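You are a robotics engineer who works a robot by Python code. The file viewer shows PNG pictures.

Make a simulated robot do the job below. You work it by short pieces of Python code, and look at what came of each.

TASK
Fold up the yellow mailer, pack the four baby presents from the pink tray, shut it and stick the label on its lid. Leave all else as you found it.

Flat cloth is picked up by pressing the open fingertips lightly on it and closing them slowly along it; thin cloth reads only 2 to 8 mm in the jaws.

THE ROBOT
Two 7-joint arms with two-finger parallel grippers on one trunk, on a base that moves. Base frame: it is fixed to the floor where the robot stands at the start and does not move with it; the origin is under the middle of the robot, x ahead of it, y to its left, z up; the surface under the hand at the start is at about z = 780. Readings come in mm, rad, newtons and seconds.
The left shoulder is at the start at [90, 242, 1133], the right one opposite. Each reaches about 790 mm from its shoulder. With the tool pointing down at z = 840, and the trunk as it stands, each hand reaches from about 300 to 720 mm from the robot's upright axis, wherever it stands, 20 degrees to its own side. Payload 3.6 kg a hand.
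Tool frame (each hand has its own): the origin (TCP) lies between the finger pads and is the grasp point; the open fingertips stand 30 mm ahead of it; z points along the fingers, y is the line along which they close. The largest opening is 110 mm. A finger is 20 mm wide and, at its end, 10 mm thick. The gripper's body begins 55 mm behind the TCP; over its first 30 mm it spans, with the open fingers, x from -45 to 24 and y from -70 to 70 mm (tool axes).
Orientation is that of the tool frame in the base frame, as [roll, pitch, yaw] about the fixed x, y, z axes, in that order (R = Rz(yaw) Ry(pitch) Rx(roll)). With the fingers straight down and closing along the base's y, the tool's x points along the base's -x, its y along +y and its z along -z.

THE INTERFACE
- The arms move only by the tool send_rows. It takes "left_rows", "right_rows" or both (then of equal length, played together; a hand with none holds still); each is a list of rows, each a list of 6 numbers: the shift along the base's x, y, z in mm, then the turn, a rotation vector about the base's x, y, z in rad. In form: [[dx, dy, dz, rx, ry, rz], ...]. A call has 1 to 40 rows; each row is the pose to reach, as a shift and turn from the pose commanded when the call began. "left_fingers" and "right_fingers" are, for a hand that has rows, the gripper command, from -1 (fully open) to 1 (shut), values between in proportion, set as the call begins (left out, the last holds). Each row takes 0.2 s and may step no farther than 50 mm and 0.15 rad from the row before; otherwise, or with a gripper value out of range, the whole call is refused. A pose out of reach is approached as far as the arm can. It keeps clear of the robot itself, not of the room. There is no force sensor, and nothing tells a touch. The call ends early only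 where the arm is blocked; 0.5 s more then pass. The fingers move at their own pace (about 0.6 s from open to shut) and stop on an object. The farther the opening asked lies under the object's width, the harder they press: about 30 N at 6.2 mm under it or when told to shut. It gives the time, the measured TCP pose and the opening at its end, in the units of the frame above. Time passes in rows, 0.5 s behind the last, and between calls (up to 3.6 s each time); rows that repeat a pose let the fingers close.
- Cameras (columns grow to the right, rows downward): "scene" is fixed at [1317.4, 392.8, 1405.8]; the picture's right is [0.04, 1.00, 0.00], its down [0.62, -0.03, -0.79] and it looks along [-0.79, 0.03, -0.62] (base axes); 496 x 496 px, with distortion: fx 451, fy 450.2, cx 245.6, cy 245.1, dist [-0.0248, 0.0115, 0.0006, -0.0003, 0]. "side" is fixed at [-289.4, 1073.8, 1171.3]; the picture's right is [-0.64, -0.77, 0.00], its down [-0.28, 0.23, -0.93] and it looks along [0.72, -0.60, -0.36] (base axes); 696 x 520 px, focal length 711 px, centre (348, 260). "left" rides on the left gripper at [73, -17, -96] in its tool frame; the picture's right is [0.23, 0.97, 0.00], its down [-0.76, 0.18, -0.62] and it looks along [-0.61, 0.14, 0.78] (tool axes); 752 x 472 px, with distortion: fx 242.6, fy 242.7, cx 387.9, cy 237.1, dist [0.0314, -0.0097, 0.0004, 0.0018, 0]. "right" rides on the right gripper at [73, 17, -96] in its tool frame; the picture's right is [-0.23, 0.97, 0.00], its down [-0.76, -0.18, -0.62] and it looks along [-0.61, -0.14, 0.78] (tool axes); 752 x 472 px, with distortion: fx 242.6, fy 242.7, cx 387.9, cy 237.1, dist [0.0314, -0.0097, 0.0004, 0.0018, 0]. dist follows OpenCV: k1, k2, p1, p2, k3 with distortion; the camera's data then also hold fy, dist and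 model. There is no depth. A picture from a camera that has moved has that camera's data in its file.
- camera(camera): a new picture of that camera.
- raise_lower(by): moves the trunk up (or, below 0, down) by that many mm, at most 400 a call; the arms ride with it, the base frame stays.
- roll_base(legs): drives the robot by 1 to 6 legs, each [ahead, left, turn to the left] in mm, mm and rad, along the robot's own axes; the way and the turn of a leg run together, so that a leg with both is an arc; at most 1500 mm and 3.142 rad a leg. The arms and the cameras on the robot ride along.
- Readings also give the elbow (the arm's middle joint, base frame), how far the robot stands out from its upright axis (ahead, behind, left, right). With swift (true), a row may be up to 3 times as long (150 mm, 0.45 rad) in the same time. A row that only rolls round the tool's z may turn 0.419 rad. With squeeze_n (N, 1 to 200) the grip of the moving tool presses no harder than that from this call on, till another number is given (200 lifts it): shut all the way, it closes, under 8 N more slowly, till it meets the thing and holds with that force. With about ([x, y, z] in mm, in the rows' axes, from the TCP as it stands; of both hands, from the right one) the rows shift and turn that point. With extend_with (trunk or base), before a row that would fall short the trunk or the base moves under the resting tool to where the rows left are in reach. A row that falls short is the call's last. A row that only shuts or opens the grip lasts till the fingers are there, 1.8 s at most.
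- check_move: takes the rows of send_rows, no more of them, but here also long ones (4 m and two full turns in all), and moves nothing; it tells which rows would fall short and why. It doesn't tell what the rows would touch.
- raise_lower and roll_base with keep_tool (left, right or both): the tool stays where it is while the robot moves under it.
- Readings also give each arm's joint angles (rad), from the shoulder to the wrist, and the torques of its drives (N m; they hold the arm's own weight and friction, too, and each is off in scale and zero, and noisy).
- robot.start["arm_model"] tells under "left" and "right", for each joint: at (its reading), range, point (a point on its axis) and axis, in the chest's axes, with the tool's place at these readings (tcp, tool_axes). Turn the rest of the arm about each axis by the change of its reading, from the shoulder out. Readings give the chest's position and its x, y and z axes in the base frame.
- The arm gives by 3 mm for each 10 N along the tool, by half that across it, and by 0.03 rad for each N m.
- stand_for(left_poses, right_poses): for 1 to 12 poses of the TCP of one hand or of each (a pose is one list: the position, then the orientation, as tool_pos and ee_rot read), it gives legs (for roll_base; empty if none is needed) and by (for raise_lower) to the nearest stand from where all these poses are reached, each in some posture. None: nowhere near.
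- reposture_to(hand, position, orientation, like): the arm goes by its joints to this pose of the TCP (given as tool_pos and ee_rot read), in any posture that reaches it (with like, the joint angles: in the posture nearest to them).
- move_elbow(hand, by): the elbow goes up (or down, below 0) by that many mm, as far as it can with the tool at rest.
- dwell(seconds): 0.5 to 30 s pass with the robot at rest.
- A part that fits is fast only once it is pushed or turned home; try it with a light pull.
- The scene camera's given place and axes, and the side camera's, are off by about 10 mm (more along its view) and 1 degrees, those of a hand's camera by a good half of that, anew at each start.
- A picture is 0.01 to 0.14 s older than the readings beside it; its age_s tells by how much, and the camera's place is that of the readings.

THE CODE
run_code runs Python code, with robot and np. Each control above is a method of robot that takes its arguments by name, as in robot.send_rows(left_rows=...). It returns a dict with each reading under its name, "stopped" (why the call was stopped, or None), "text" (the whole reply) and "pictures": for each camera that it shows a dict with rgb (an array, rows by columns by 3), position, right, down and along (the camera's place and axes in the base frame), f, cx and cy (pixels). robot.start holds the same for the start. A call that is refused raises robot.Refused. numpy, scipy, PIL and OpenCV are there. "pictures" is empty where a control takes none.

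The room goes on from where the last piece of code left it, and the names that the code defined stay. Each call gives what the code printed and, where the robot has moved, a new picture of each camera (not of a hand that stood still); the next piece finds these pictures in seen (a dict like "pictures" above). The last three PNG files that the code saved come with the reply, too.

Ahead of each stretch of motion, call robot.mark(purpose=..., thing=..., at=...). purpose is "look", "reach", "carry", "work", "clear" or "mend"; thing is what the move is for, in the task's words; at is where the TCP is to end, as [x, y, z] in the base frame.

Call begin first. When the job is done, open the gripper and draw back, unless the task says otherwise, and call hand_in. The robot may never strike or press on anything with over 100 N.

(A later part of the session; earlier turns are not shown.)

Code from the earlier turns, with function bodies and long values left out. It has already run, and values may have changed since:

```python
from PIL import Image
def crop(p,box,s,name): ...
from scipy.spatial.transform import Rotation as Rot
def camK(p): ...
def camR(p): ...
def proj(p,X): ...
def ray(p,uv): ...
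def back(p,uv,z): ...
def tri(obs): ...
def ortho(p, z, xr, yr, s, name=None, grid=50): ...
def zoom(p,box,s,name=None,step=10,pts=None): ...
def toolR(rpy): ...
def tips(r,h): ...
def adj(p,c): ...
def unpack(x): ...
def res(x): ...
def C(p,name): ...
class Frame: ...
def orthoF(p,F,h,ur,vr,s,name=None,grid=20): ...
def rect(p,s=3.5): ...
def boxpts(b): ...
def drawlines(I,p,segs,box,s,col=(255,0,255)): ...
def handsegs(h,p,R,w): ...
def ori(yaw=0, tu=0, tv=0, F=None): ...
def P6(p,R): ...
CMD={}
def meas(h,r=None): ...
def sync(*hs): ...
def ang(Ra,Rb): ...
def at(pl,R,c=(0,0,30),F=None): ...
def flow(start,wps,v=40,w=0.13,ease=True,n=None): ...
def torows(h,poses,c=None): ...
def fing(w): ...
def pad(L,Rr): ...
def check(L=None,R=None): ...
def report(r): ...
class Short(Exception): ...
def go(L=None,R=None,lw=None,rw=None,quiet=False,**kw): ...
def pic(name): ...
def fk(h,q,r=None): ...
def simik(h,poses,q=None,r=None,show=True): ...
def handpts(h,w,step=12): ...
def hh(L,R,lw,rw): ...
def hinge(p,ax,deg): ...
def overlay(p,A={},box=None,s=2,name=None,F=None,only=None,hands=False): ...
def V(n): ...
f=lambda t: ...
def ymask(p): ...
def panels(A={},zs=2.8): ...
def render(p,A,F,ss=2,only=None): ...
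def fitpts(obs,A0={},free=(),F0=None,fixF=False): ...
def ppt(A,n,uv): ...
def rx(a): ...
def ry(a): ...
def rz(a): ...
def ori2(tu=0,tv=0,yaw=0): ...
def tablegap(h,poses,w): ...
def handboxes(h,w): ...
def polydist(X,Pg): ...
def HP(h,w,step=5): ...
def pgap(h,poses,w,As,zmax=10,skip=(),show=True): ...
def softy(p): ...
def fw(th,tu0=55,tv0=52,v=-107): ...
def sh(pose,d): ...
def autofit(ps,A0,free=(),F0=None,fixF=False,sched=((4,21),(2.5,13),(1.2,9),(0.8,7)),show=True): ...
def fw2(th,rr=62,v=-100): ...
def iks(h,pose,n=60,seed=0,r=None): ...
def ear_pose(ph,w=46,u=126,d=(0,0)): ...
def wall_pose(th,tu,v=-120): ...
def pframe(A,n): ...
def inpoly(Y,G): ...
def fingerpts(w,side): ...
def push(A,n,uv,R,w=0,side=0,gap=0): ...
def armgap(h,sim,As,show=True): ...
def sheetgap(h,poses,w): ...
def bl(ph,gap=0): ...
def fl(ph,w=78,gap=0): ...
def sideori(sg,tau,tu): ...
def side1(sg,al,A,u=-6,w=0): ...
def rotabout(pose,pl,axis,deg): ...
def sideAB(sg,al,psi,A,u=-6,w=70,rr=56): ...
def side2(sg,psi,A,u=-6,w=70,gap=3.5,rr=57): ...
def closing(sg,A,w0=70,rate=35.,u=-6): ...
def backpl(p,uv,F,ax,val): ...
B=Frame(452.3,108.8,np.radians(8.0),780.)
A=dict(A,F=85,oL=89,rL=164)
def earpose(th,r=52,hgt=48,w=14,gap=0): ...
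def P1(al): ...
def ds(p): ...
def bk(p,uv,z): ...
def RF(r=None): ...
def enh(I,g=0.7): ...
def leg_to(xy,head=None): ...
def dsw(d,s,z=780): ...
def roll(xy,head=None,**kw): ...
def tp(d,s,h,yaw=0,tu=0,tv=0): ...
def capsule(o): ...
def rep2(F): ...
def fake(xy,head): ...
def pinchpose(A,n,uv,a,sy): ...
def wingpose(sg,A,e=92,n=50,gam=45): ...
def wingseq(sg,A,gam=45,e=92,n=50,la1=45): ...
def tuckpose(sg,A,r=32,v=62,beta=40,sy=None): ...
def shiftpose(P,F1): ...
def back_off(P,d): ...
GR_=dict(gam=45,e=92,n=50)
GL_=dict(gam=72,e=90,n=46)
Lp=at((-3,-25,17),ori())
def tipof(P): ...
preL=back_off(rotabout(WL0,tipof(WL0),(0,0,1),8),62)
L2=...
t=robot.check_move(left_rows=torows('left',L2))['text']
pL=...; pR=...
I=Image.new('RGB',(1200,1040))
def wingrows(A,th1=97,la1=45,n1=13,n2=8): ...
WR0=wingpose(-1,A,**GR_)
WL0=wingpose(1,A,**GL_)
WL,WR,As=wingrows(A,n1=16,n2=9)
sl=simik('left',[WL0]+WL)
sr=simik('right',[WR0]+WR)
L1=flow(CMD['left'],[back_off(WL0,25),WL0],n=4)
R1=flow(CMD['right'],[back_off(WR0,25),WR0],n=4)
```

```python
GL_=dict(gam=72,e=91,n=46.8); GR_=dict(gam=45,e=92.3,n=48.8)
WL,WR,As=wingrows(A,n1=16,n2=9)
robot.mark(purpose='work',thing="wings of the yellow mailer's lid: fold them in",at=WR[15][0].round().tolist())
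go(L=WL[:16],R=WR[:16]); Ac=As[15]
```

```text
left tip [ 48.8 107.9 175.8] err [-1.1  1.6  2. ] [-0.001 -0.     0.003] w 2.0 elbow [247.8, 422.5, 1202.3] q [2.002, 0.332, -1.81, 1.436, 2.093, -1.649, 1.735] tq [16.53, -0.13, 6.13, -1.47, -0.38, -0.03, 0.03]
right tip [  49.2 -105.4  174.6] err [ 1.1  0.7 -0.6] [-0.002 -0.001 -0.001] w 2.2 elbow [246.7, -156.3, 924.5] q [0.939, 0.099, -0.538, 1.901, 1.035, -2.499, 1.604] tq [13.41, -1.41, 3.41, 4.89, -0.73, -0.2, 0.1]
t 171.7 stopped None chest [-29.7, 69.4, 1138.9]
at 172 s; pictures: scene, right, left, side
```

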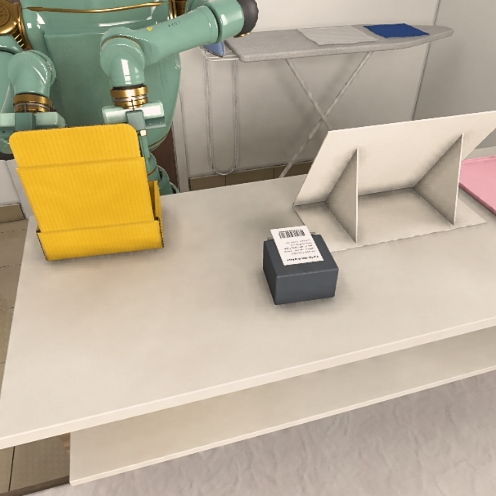

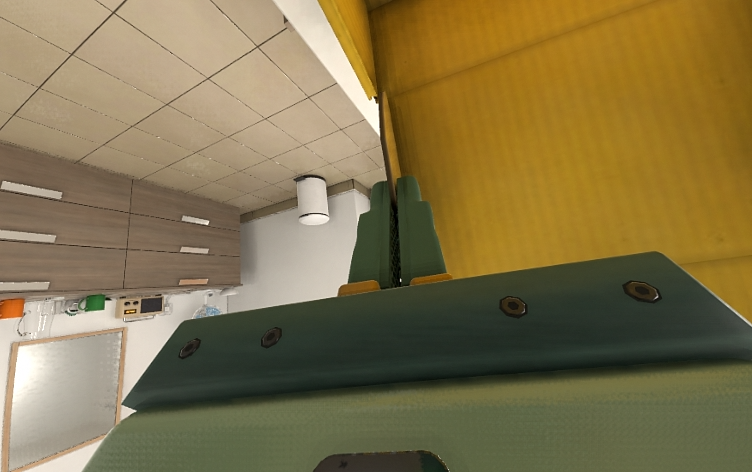

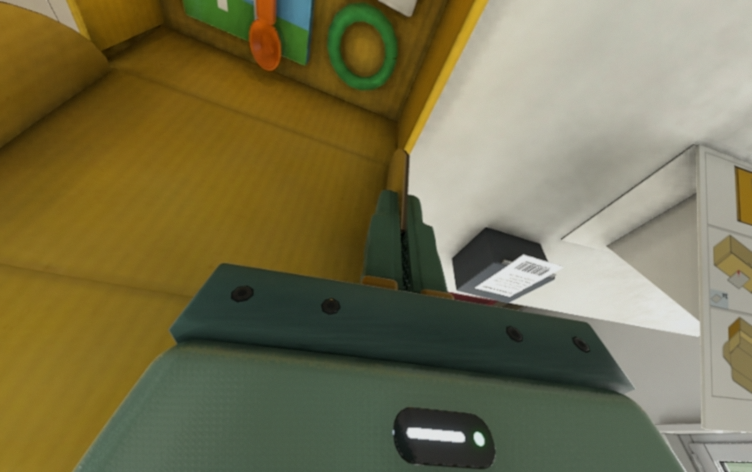

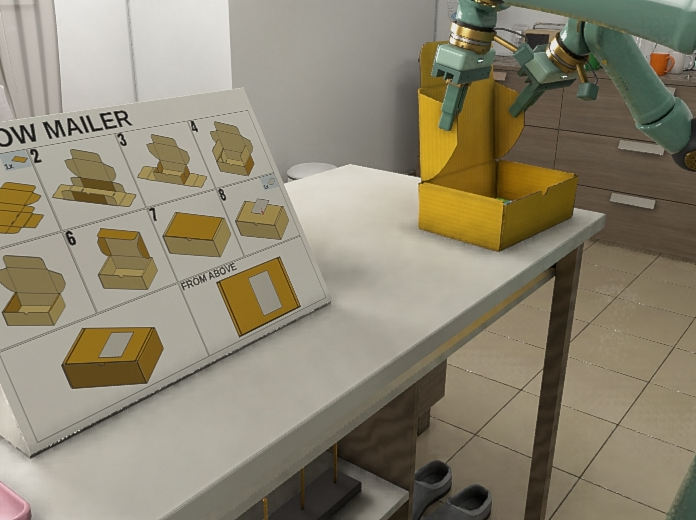

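```python
pL=V('left'); pR=V('right'); pS=V('scene'); pD=V('side'); LBP=[pL]
I=Image.new('RGB',(1500,1000)); I.paste(overlay(pL,Ac,(350,20,470,220),5),(0,0)); I.paste(overlay(pR,Ac,(310,0,440,200),5),(620,0)); I.save('a.png')
overlay(pD,Ac,(400,40,600,260),5,'b.png'); overlay(pS,Ac,(0,110,180,280),5,'c.png')
```

```text
at 172 s; pictures: a.png, b.png, c.png
```

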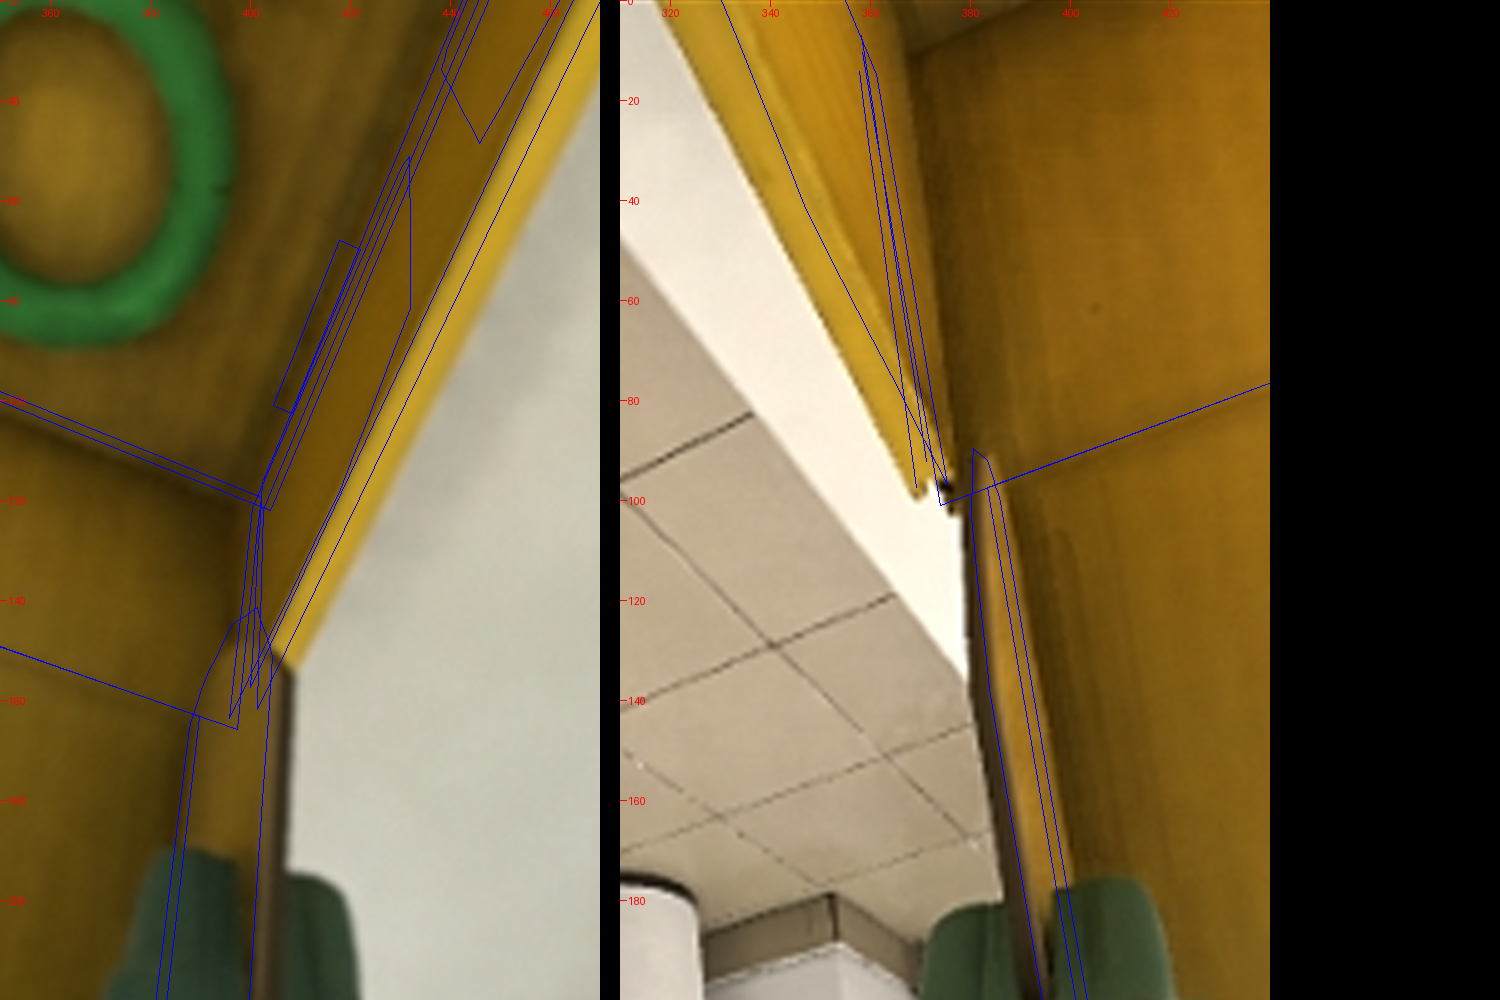

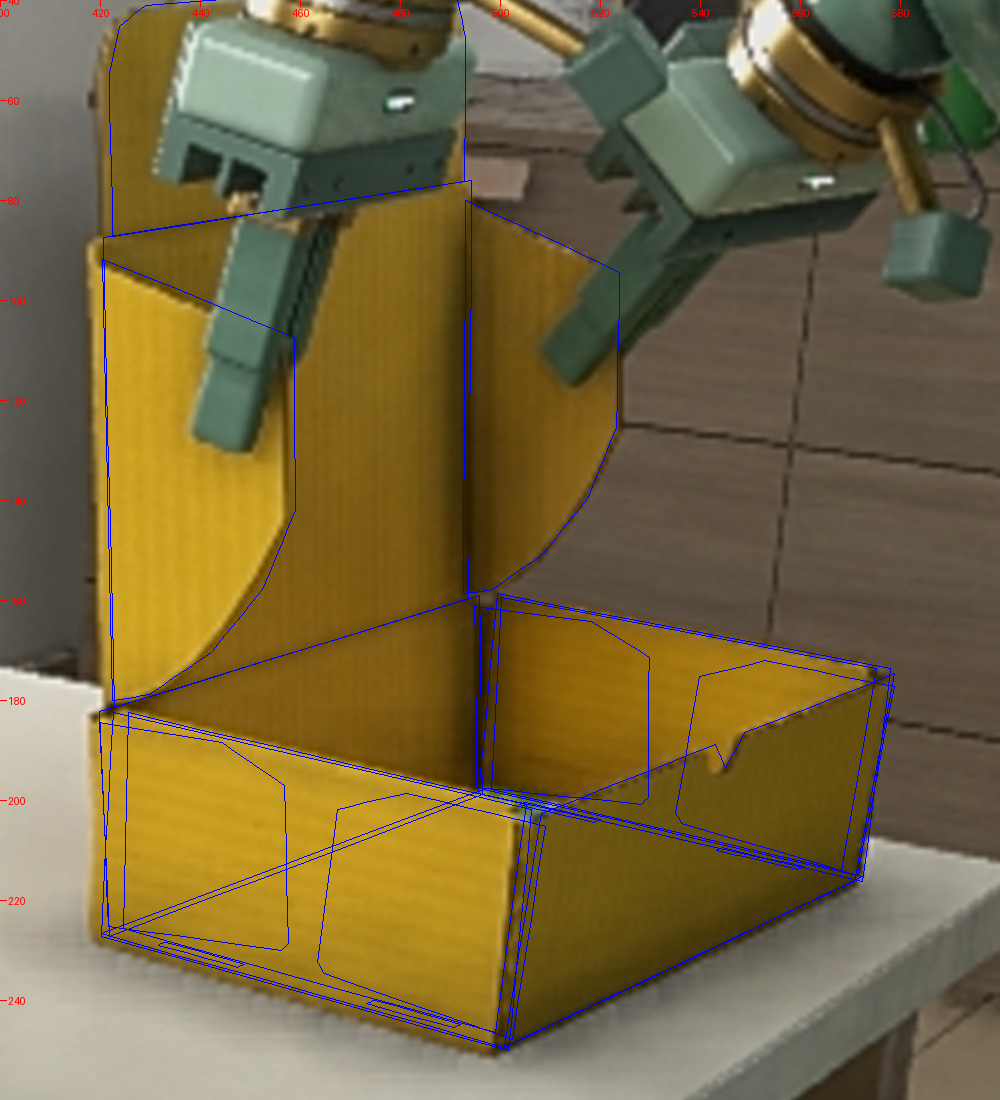

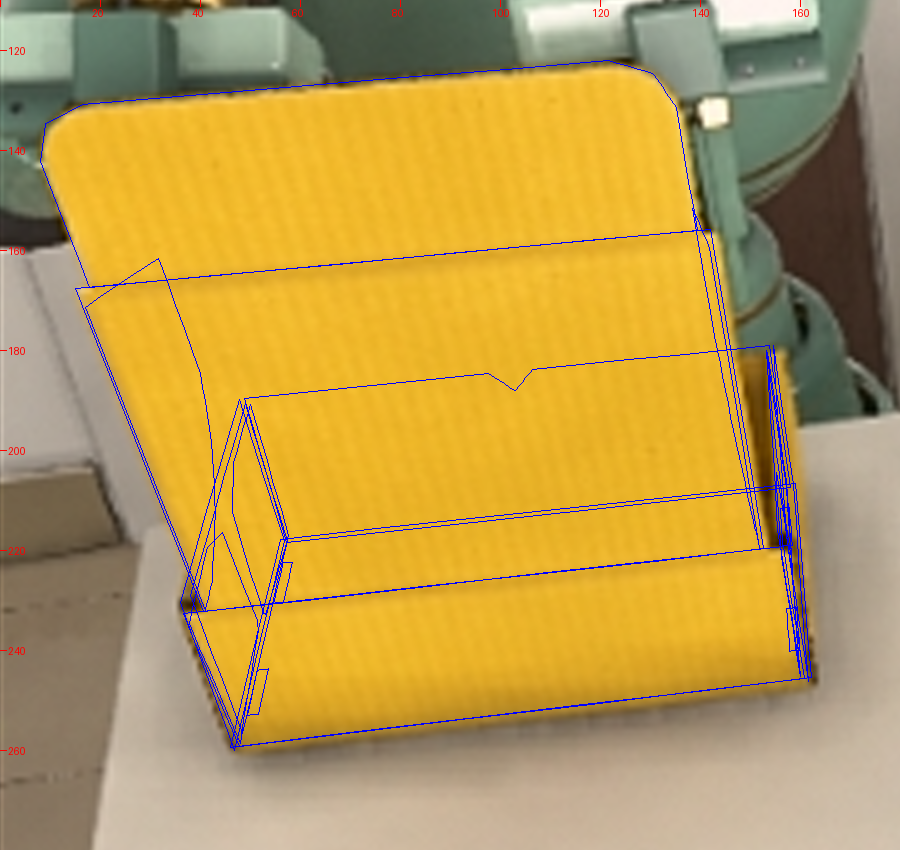

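```python
robot.mark(purpose='work',thing="lid of the yellow mailer: lower it with its wings inside",at=WR[-1][0].round().tolist())
go(L=WL[16:],R=WR[16:]); Ac=As[-1]
pL=pic('left'); pR=pic('right'); pS=pic('scene'); pD=pic('side')
overlay(pD,Ac,(400,60,640,260),5,'b.png'); overlay(pS,Ac,(0,110,180,280),5,'c.png')
```

```text
left tip [ -7.2 108.6 127. ] err [ 1.6  2.1 15.6] [ 0.013 -0.035  0.003] w 2.6 elbow [243.4, 440.8, 1109.2] q [1.728, 0.393, -2.033, 2.154, 0.929, -2.084, 2.838] tq [-3.29, -2.06, -4.46, 3.04, 4.61, 4.32, 0.55]
right tip [ -10.7 -102.3  124.6] err [ 0.9  3.9 13.5] [-0.008 -0.04  -0.007] w 2.7 elbow [174.6, -285.3, 891.1] q [0.682, 0.538, -1.236, 2.044, -0.461, -1.628, 2.044] tq [-7.61, 8.15, -4.85, -5.07, 6.13, 0.17, 0.41]
t 174.0 stopped None chest [-32.0, 70.8, 1138.8]
at 174 s; pictures: scene, right, left, side, b.png, c.png
```

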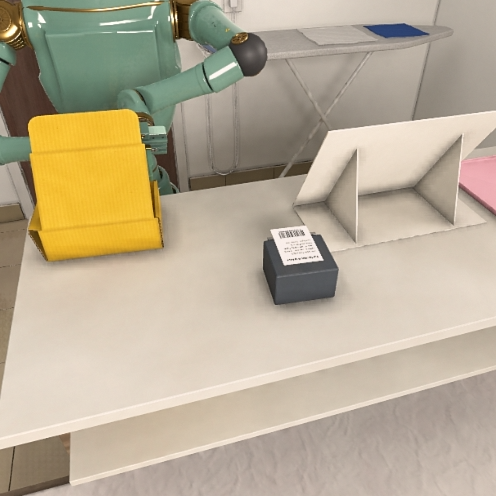

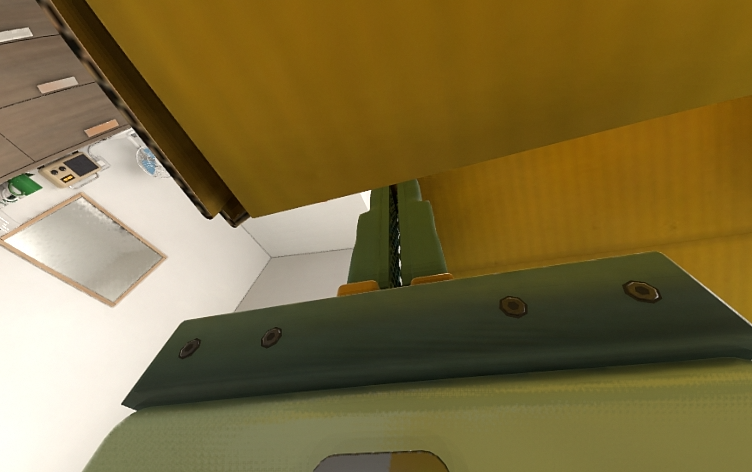

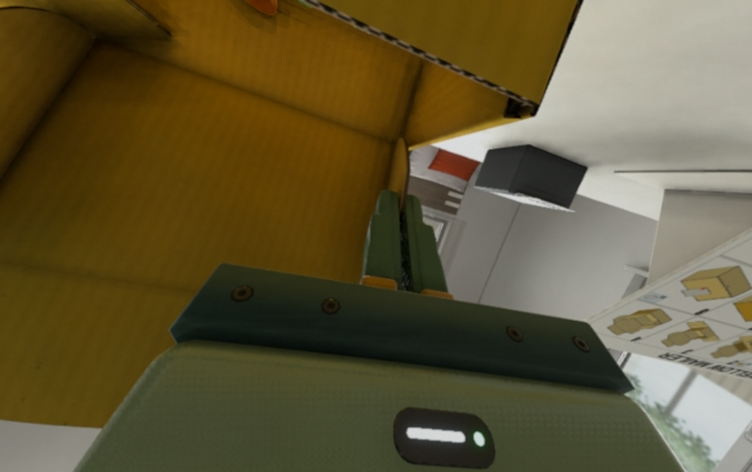

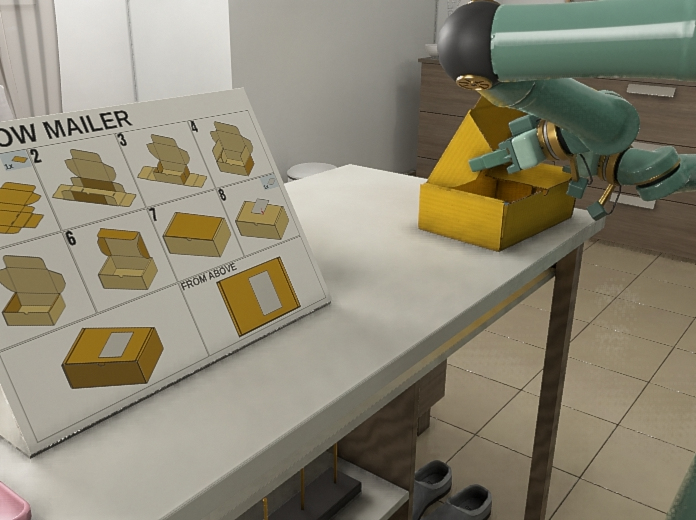

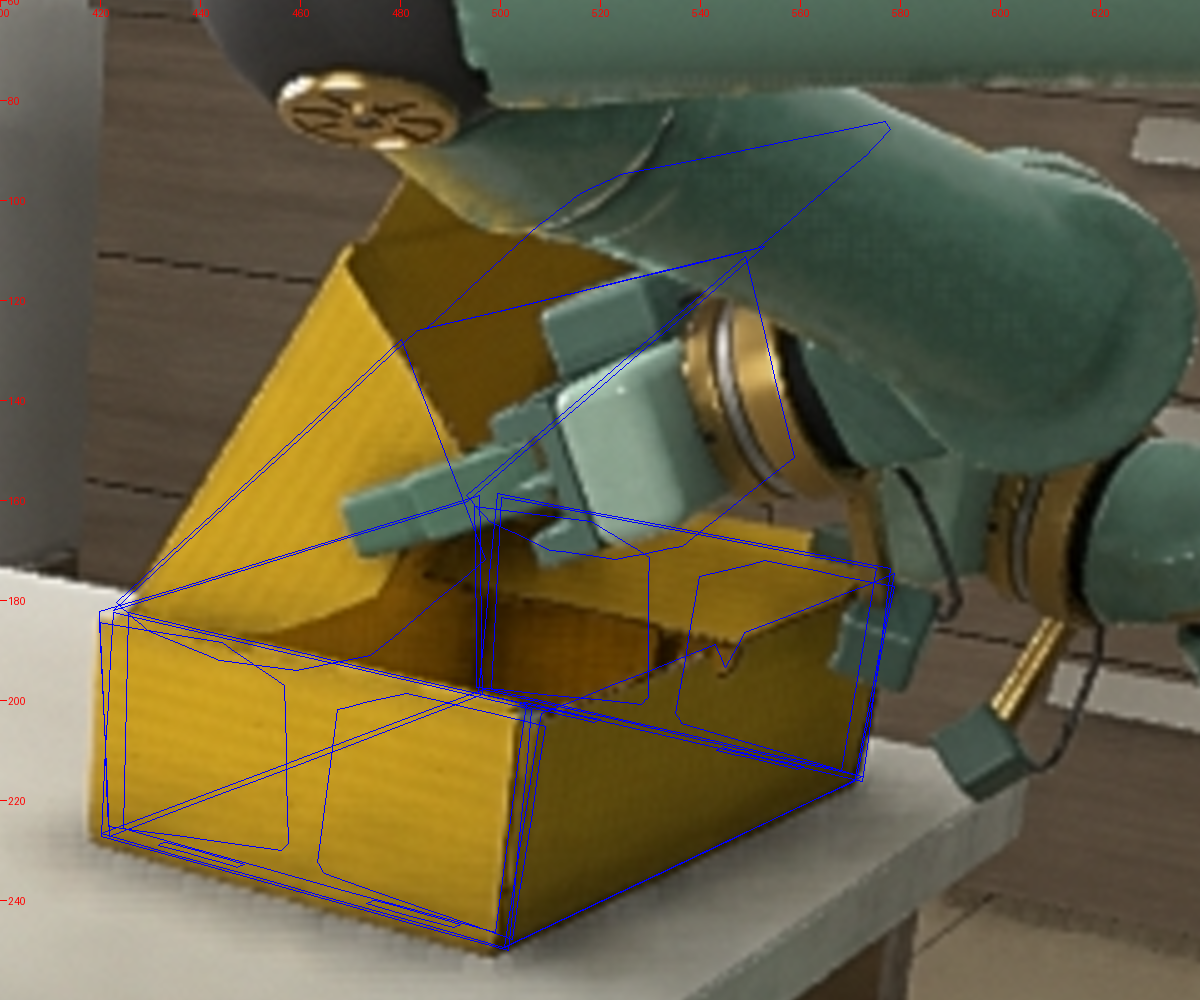

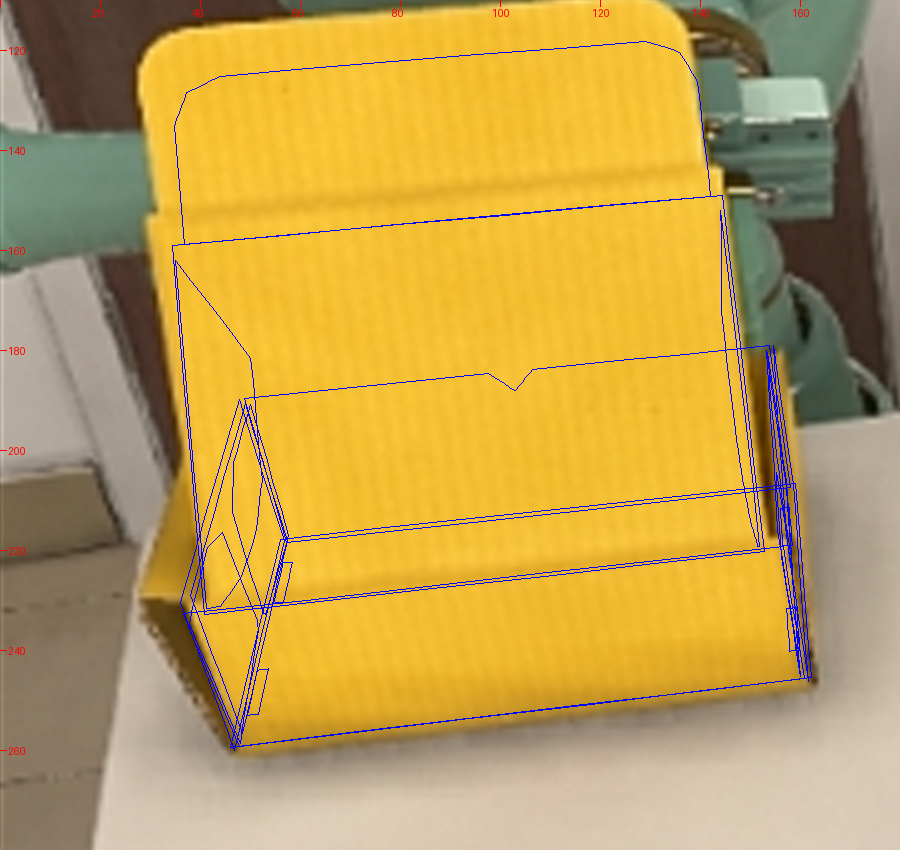

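```python
MP=dict(L=pL,R=pR,S=pS,D=pD)
enh(zoom(pD,(410,90,600,260),7)).save('a.png'); enh(zoom(pL,(0,0,450,200),3.5,step=20)).save('b.png'); enh(zoom(pS,(15,130,85,270),8)).save('c.png')
```

```text
at 174 s; pictures: a.png, b.png, c.png
```

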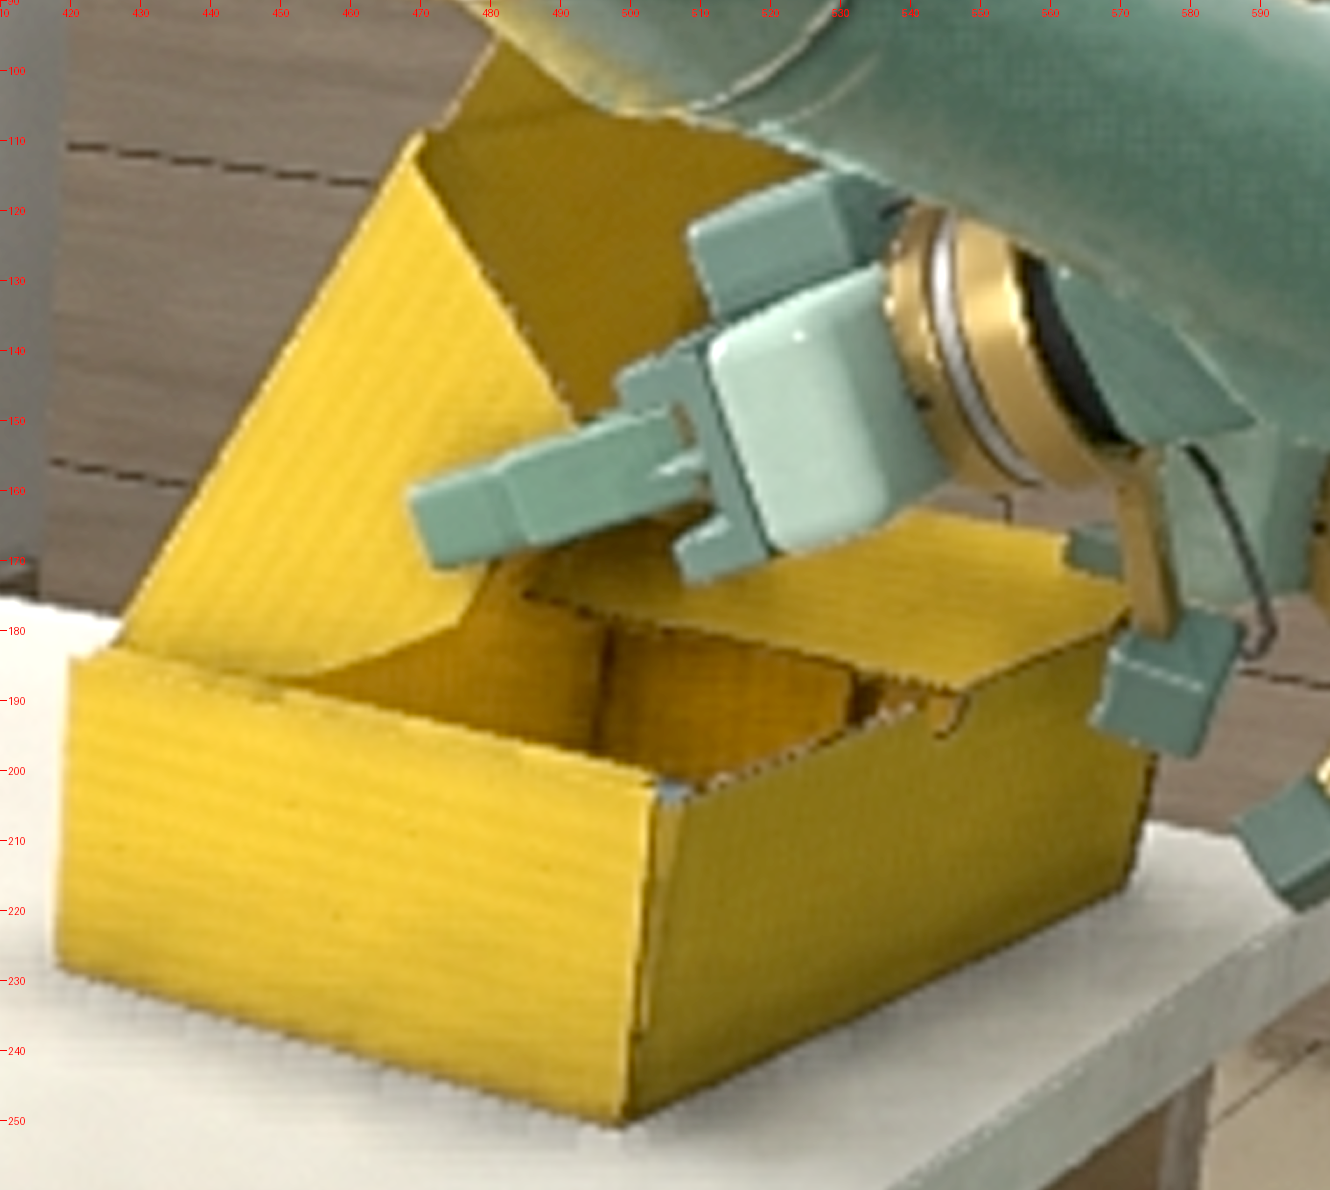

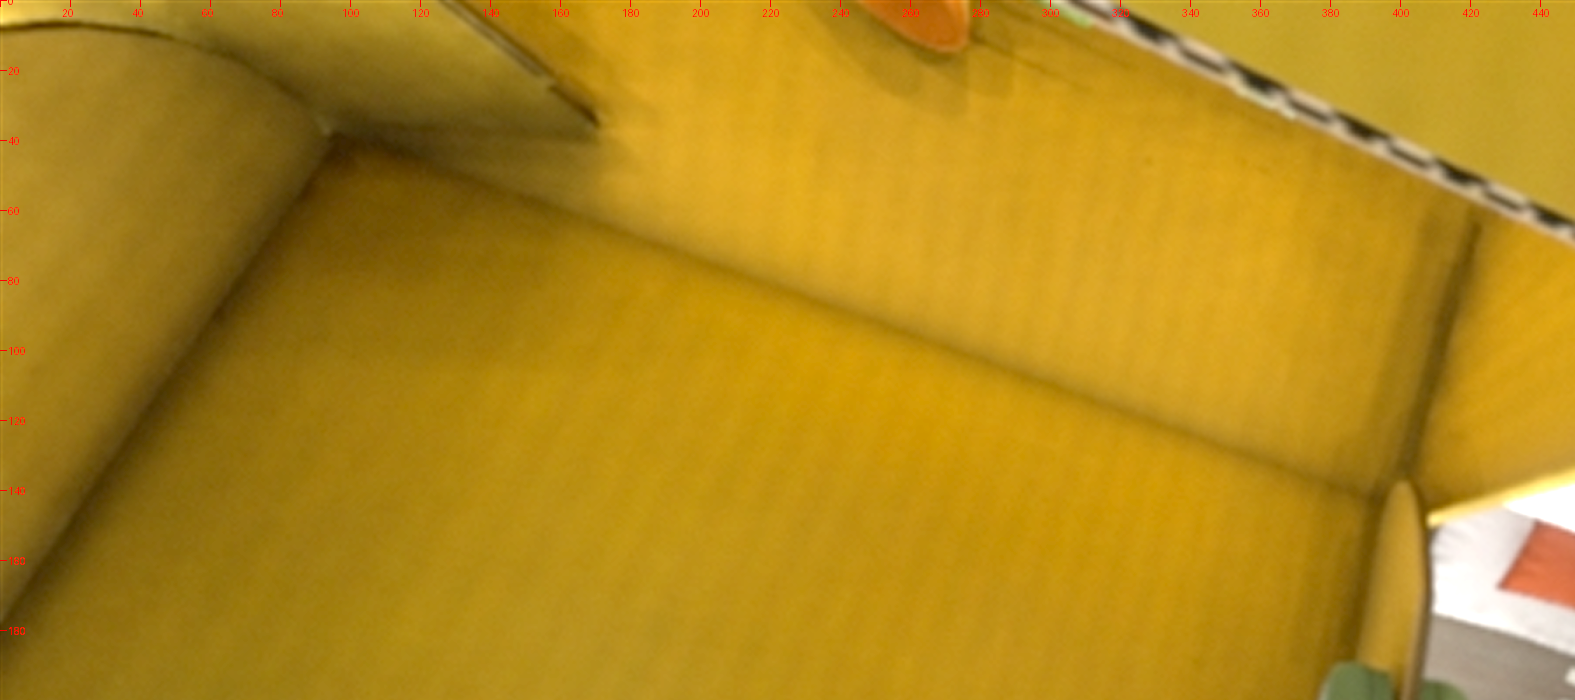

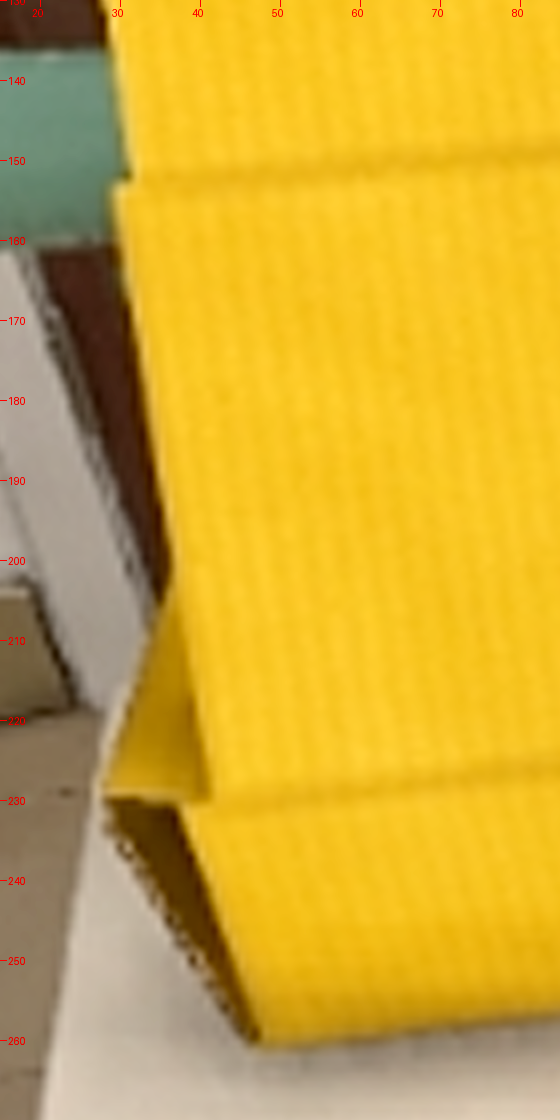

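```python
A1={**Ac,'lid':36,'oR':75,'rR':110}
obs=[(pD,'lid',(312,112),(469.5,109)),(pD,'wL',(226,181),(476,179)),(pS,'lid',(312,-112),(29.3,153)),(pS,'lid',(312,112),(143.8,143.5)),(pS,'B',(79,-120),(47.5,260)),(pS,'B',(79,120),(162,246.5)),(pD,'oL',(-80,123),(499,251)),(pD,'oL',(80,123),(418,228.5)),
 (pS,'oR',(80,-202),(28.5,229.8)),(pR,'iR',(-73,-283.5),(752,96)),(pL,'iR',(73,-283.5),(171,37)),(pL,'lid',(157,-112),(95,39)),(pR,'oR',(-80,-202),(207,218))]
obs=[o for o in obs if not(o[0] is pR and o[1]=='iR')]
res=fitpts(obs,A1,('B','lid','oR','rR')); print(res)
print('spoon bowl',B.l(back(pL,(262,3),780+24)).round(),'book corner',B.l(back(pL,(308,5),780+15)).round())
```

```text
frame [455.7 110.5 780. ] 7.5 {'B': np.float64(89.7), 'lid': np.float64(31.8), 'oR': np.float64(76.7), 'rR': np.float64(117.4)} res [ 1.1 -0.  -0.6 -1.6  0.4  0.7 -0.   0.4  0.4  0.1 -0.8  0.5 -0.5 -1.2 -0.1 -1.8 -1.4  3.1  1.8 -0.3  1.3 -2.6 -0.4  1. ]
(<Frame object at 0x7f982edabef0>, {'F': 86.5, 'FR': 90, 'FL': 90, 'B': np.float64(89.65927298307497), 'BR': 90, 'BL': 90, 'lid': np.float64(31.788021623261375), 'oL': 90, 'rL': 180, 'oR': np.float64(76.66905556469499), 'rR': np.float64(117.4432650207895), 'wL': 97, 'wR': 97, 'tuck': 0})
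spoon bowl [[67. -8. 24.]] book corner [[64. 22. 15.]]
at 174 s; pictures: none, as the robot has not moved
```

```python
hinge=(83.5,0,79.4)
mL,mR=meas('left'),meas('right')
angs=[0,1.5,5,10,16,22,28,33,36.5,37.5]
def lift(P,a): return sh(rotabout(P,hinge,(0,1,0),a),(4*a/37.5,-1.0*min(a/10,1),0))
Lm=[lift(mL,a) for a in angs]; Rm=[lift(mR,a) for a in angs]
print(tipof(Lm[-1]),tipof(Rm[-1]))
t=robot.check_move(left_rows=torows('left',Lm),right_rows=torows('right',Rm))['text']; print(t)
if 'every row' in t:
    robot.mark(purpose='mend',thing="lid of the yellow mailer: raise it off the loose right wall",at=Rm[-1][0].round().tolist())
    go(L=Lm,R=Rm)
```

```text
[ 44.543 107.593 172.357] [  40.293 -103.314  172.614]
every row is in reach
left tip [ 43.4 109.1 174.6] err [-1.1  1.2  2.2] [ 0.014  0.001 -0.004] w 2.6 elbow [240.8, 450.5, 1158.2] q [1.845, 0.431, -1.623, 1.724, 1.714, -1.784, 2.002] tq [17.43, -0.19, 9.3, -0.69, -0.89, 0.38, 0.42]
right tip [  41.3 -103.3  173.7] err [1.  0.2 1. ] [-0.01  -0.001  0.001] w 1.8 elbow [231.6, -202.9, 904.5] q [0.855, 0.251, -0.716, 2.063, 0.672, -2.149, 1.546] tq [10.62, -1.3, 3.78, 3.68, -0.2, 0.1, 0.31]
t 176.5 stopped None chest [-30.5, 70.6, 1138.6]
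at 176 s; pictures: scene, right, left, side
```

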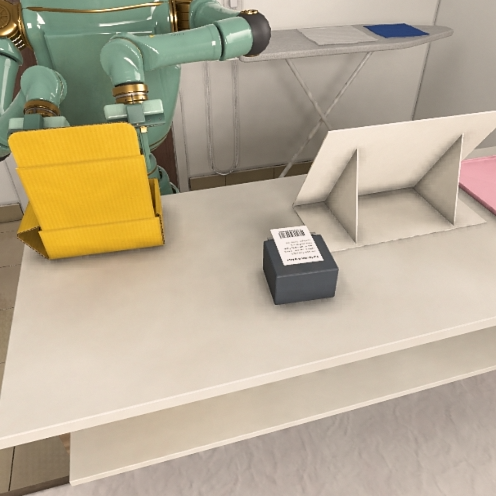

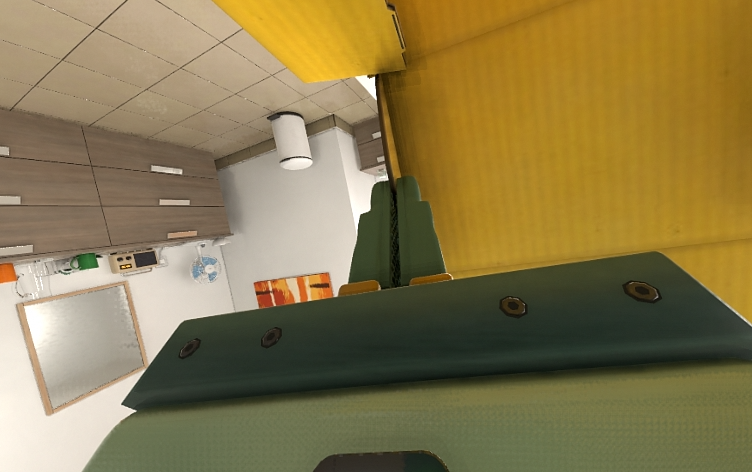

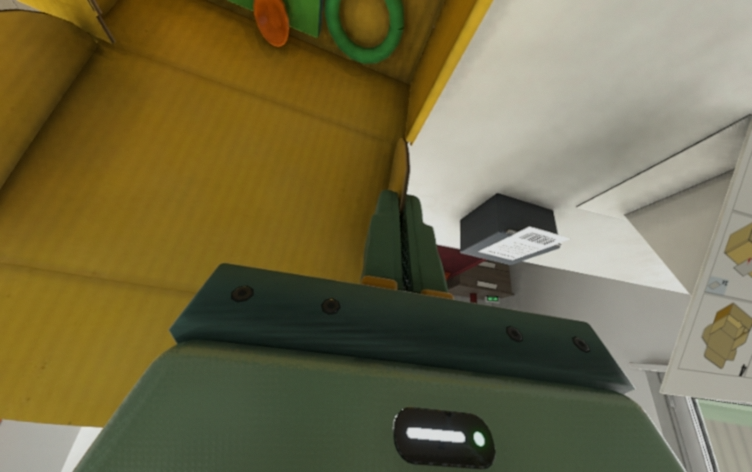

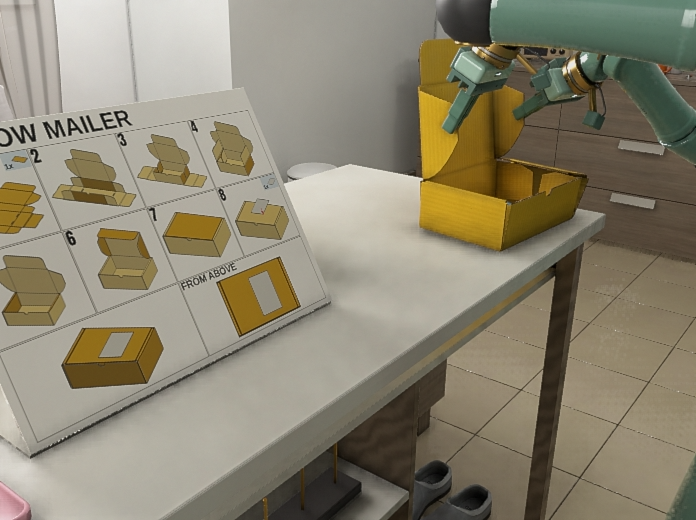

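```python
pL=V('left'); pR=V('right'); pS=V('scene'); pD=V('side'); LBP.append(pL)
A1={**Ac,'B':85,'lid':0,'oR':55,'rR':110}
enh(overlay(pD,A1,(410,60,600,260),6)).save('a.png'); enh(overlay(pS,A1,(0,110,180,280),6)).save('b.png')
I=Image.new('RGB',(1500,1000)); I.paste(enh(overlay(pL,A1,(0,0,500,170),3)),(0,0)); I.paste(enh(overlay(pR,A1,(190,0,560,120),4)),(0,515)); I.save('c.png')
```

```text
Traceback (most recent call last):
  File "code126", line 4, in <module>
    enh(overlay(pD,A1,(410,60,600,260),6)).save('a.png'); enh(overlay(pS,A1,(0,110,180,280),6)).save('b.png')
        ~~~~~~~^^^^^^^^^^^^^^^^^^^^^^^^^^
  File "code13", line 24, in overlay
    for n,X in panels(A).items():
               ~~~~~~^^^
  File "code16", line 6, in panels
    def panels(A={},zs=2.8): return _pan(A,zs)
                                    ~~~~^^^^^^
  File "code13", line 9, in panels
    TF=hinge((-79,0,HZ),(0,1,0),g('F')); TB=hinge((79,0,HZ),(0,-1,0),g('B'))
TypeError: 'tuple' object is not callable
at 176 s; pictures: none, as the robot has not moved
```

```python
def hinge(p,ax,deg):
    D=Rot.from_rotvec(np.array(ax,float)*np.radians(deg)).as_matrix(); T_=np.eye(4); T_[:3,:3]=D; p=np.array(p,float); T_[:3,3]=p-D@p; return T_
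A1={**Ac,'B':85,'lid':0,'oR':55,'rR':110}
enh(overlay(pD,A1,(410,60,600,260),6)).save('a.png'); enh(overlay(pS,A1,(0,110,180,280),6)).save('b.png')
I=Image.new('RGB',(1500,1000)); I.paste(enh(overlay(pL,A1,(0,0,500,170),3)),(0,0)); I.paste(enh(overlay(pR,A1,(190,0,560,120),4)),(0,515)); I.save('c.png')
```

```text
at 176 s; pictures: a.png, b.png, c.png
```

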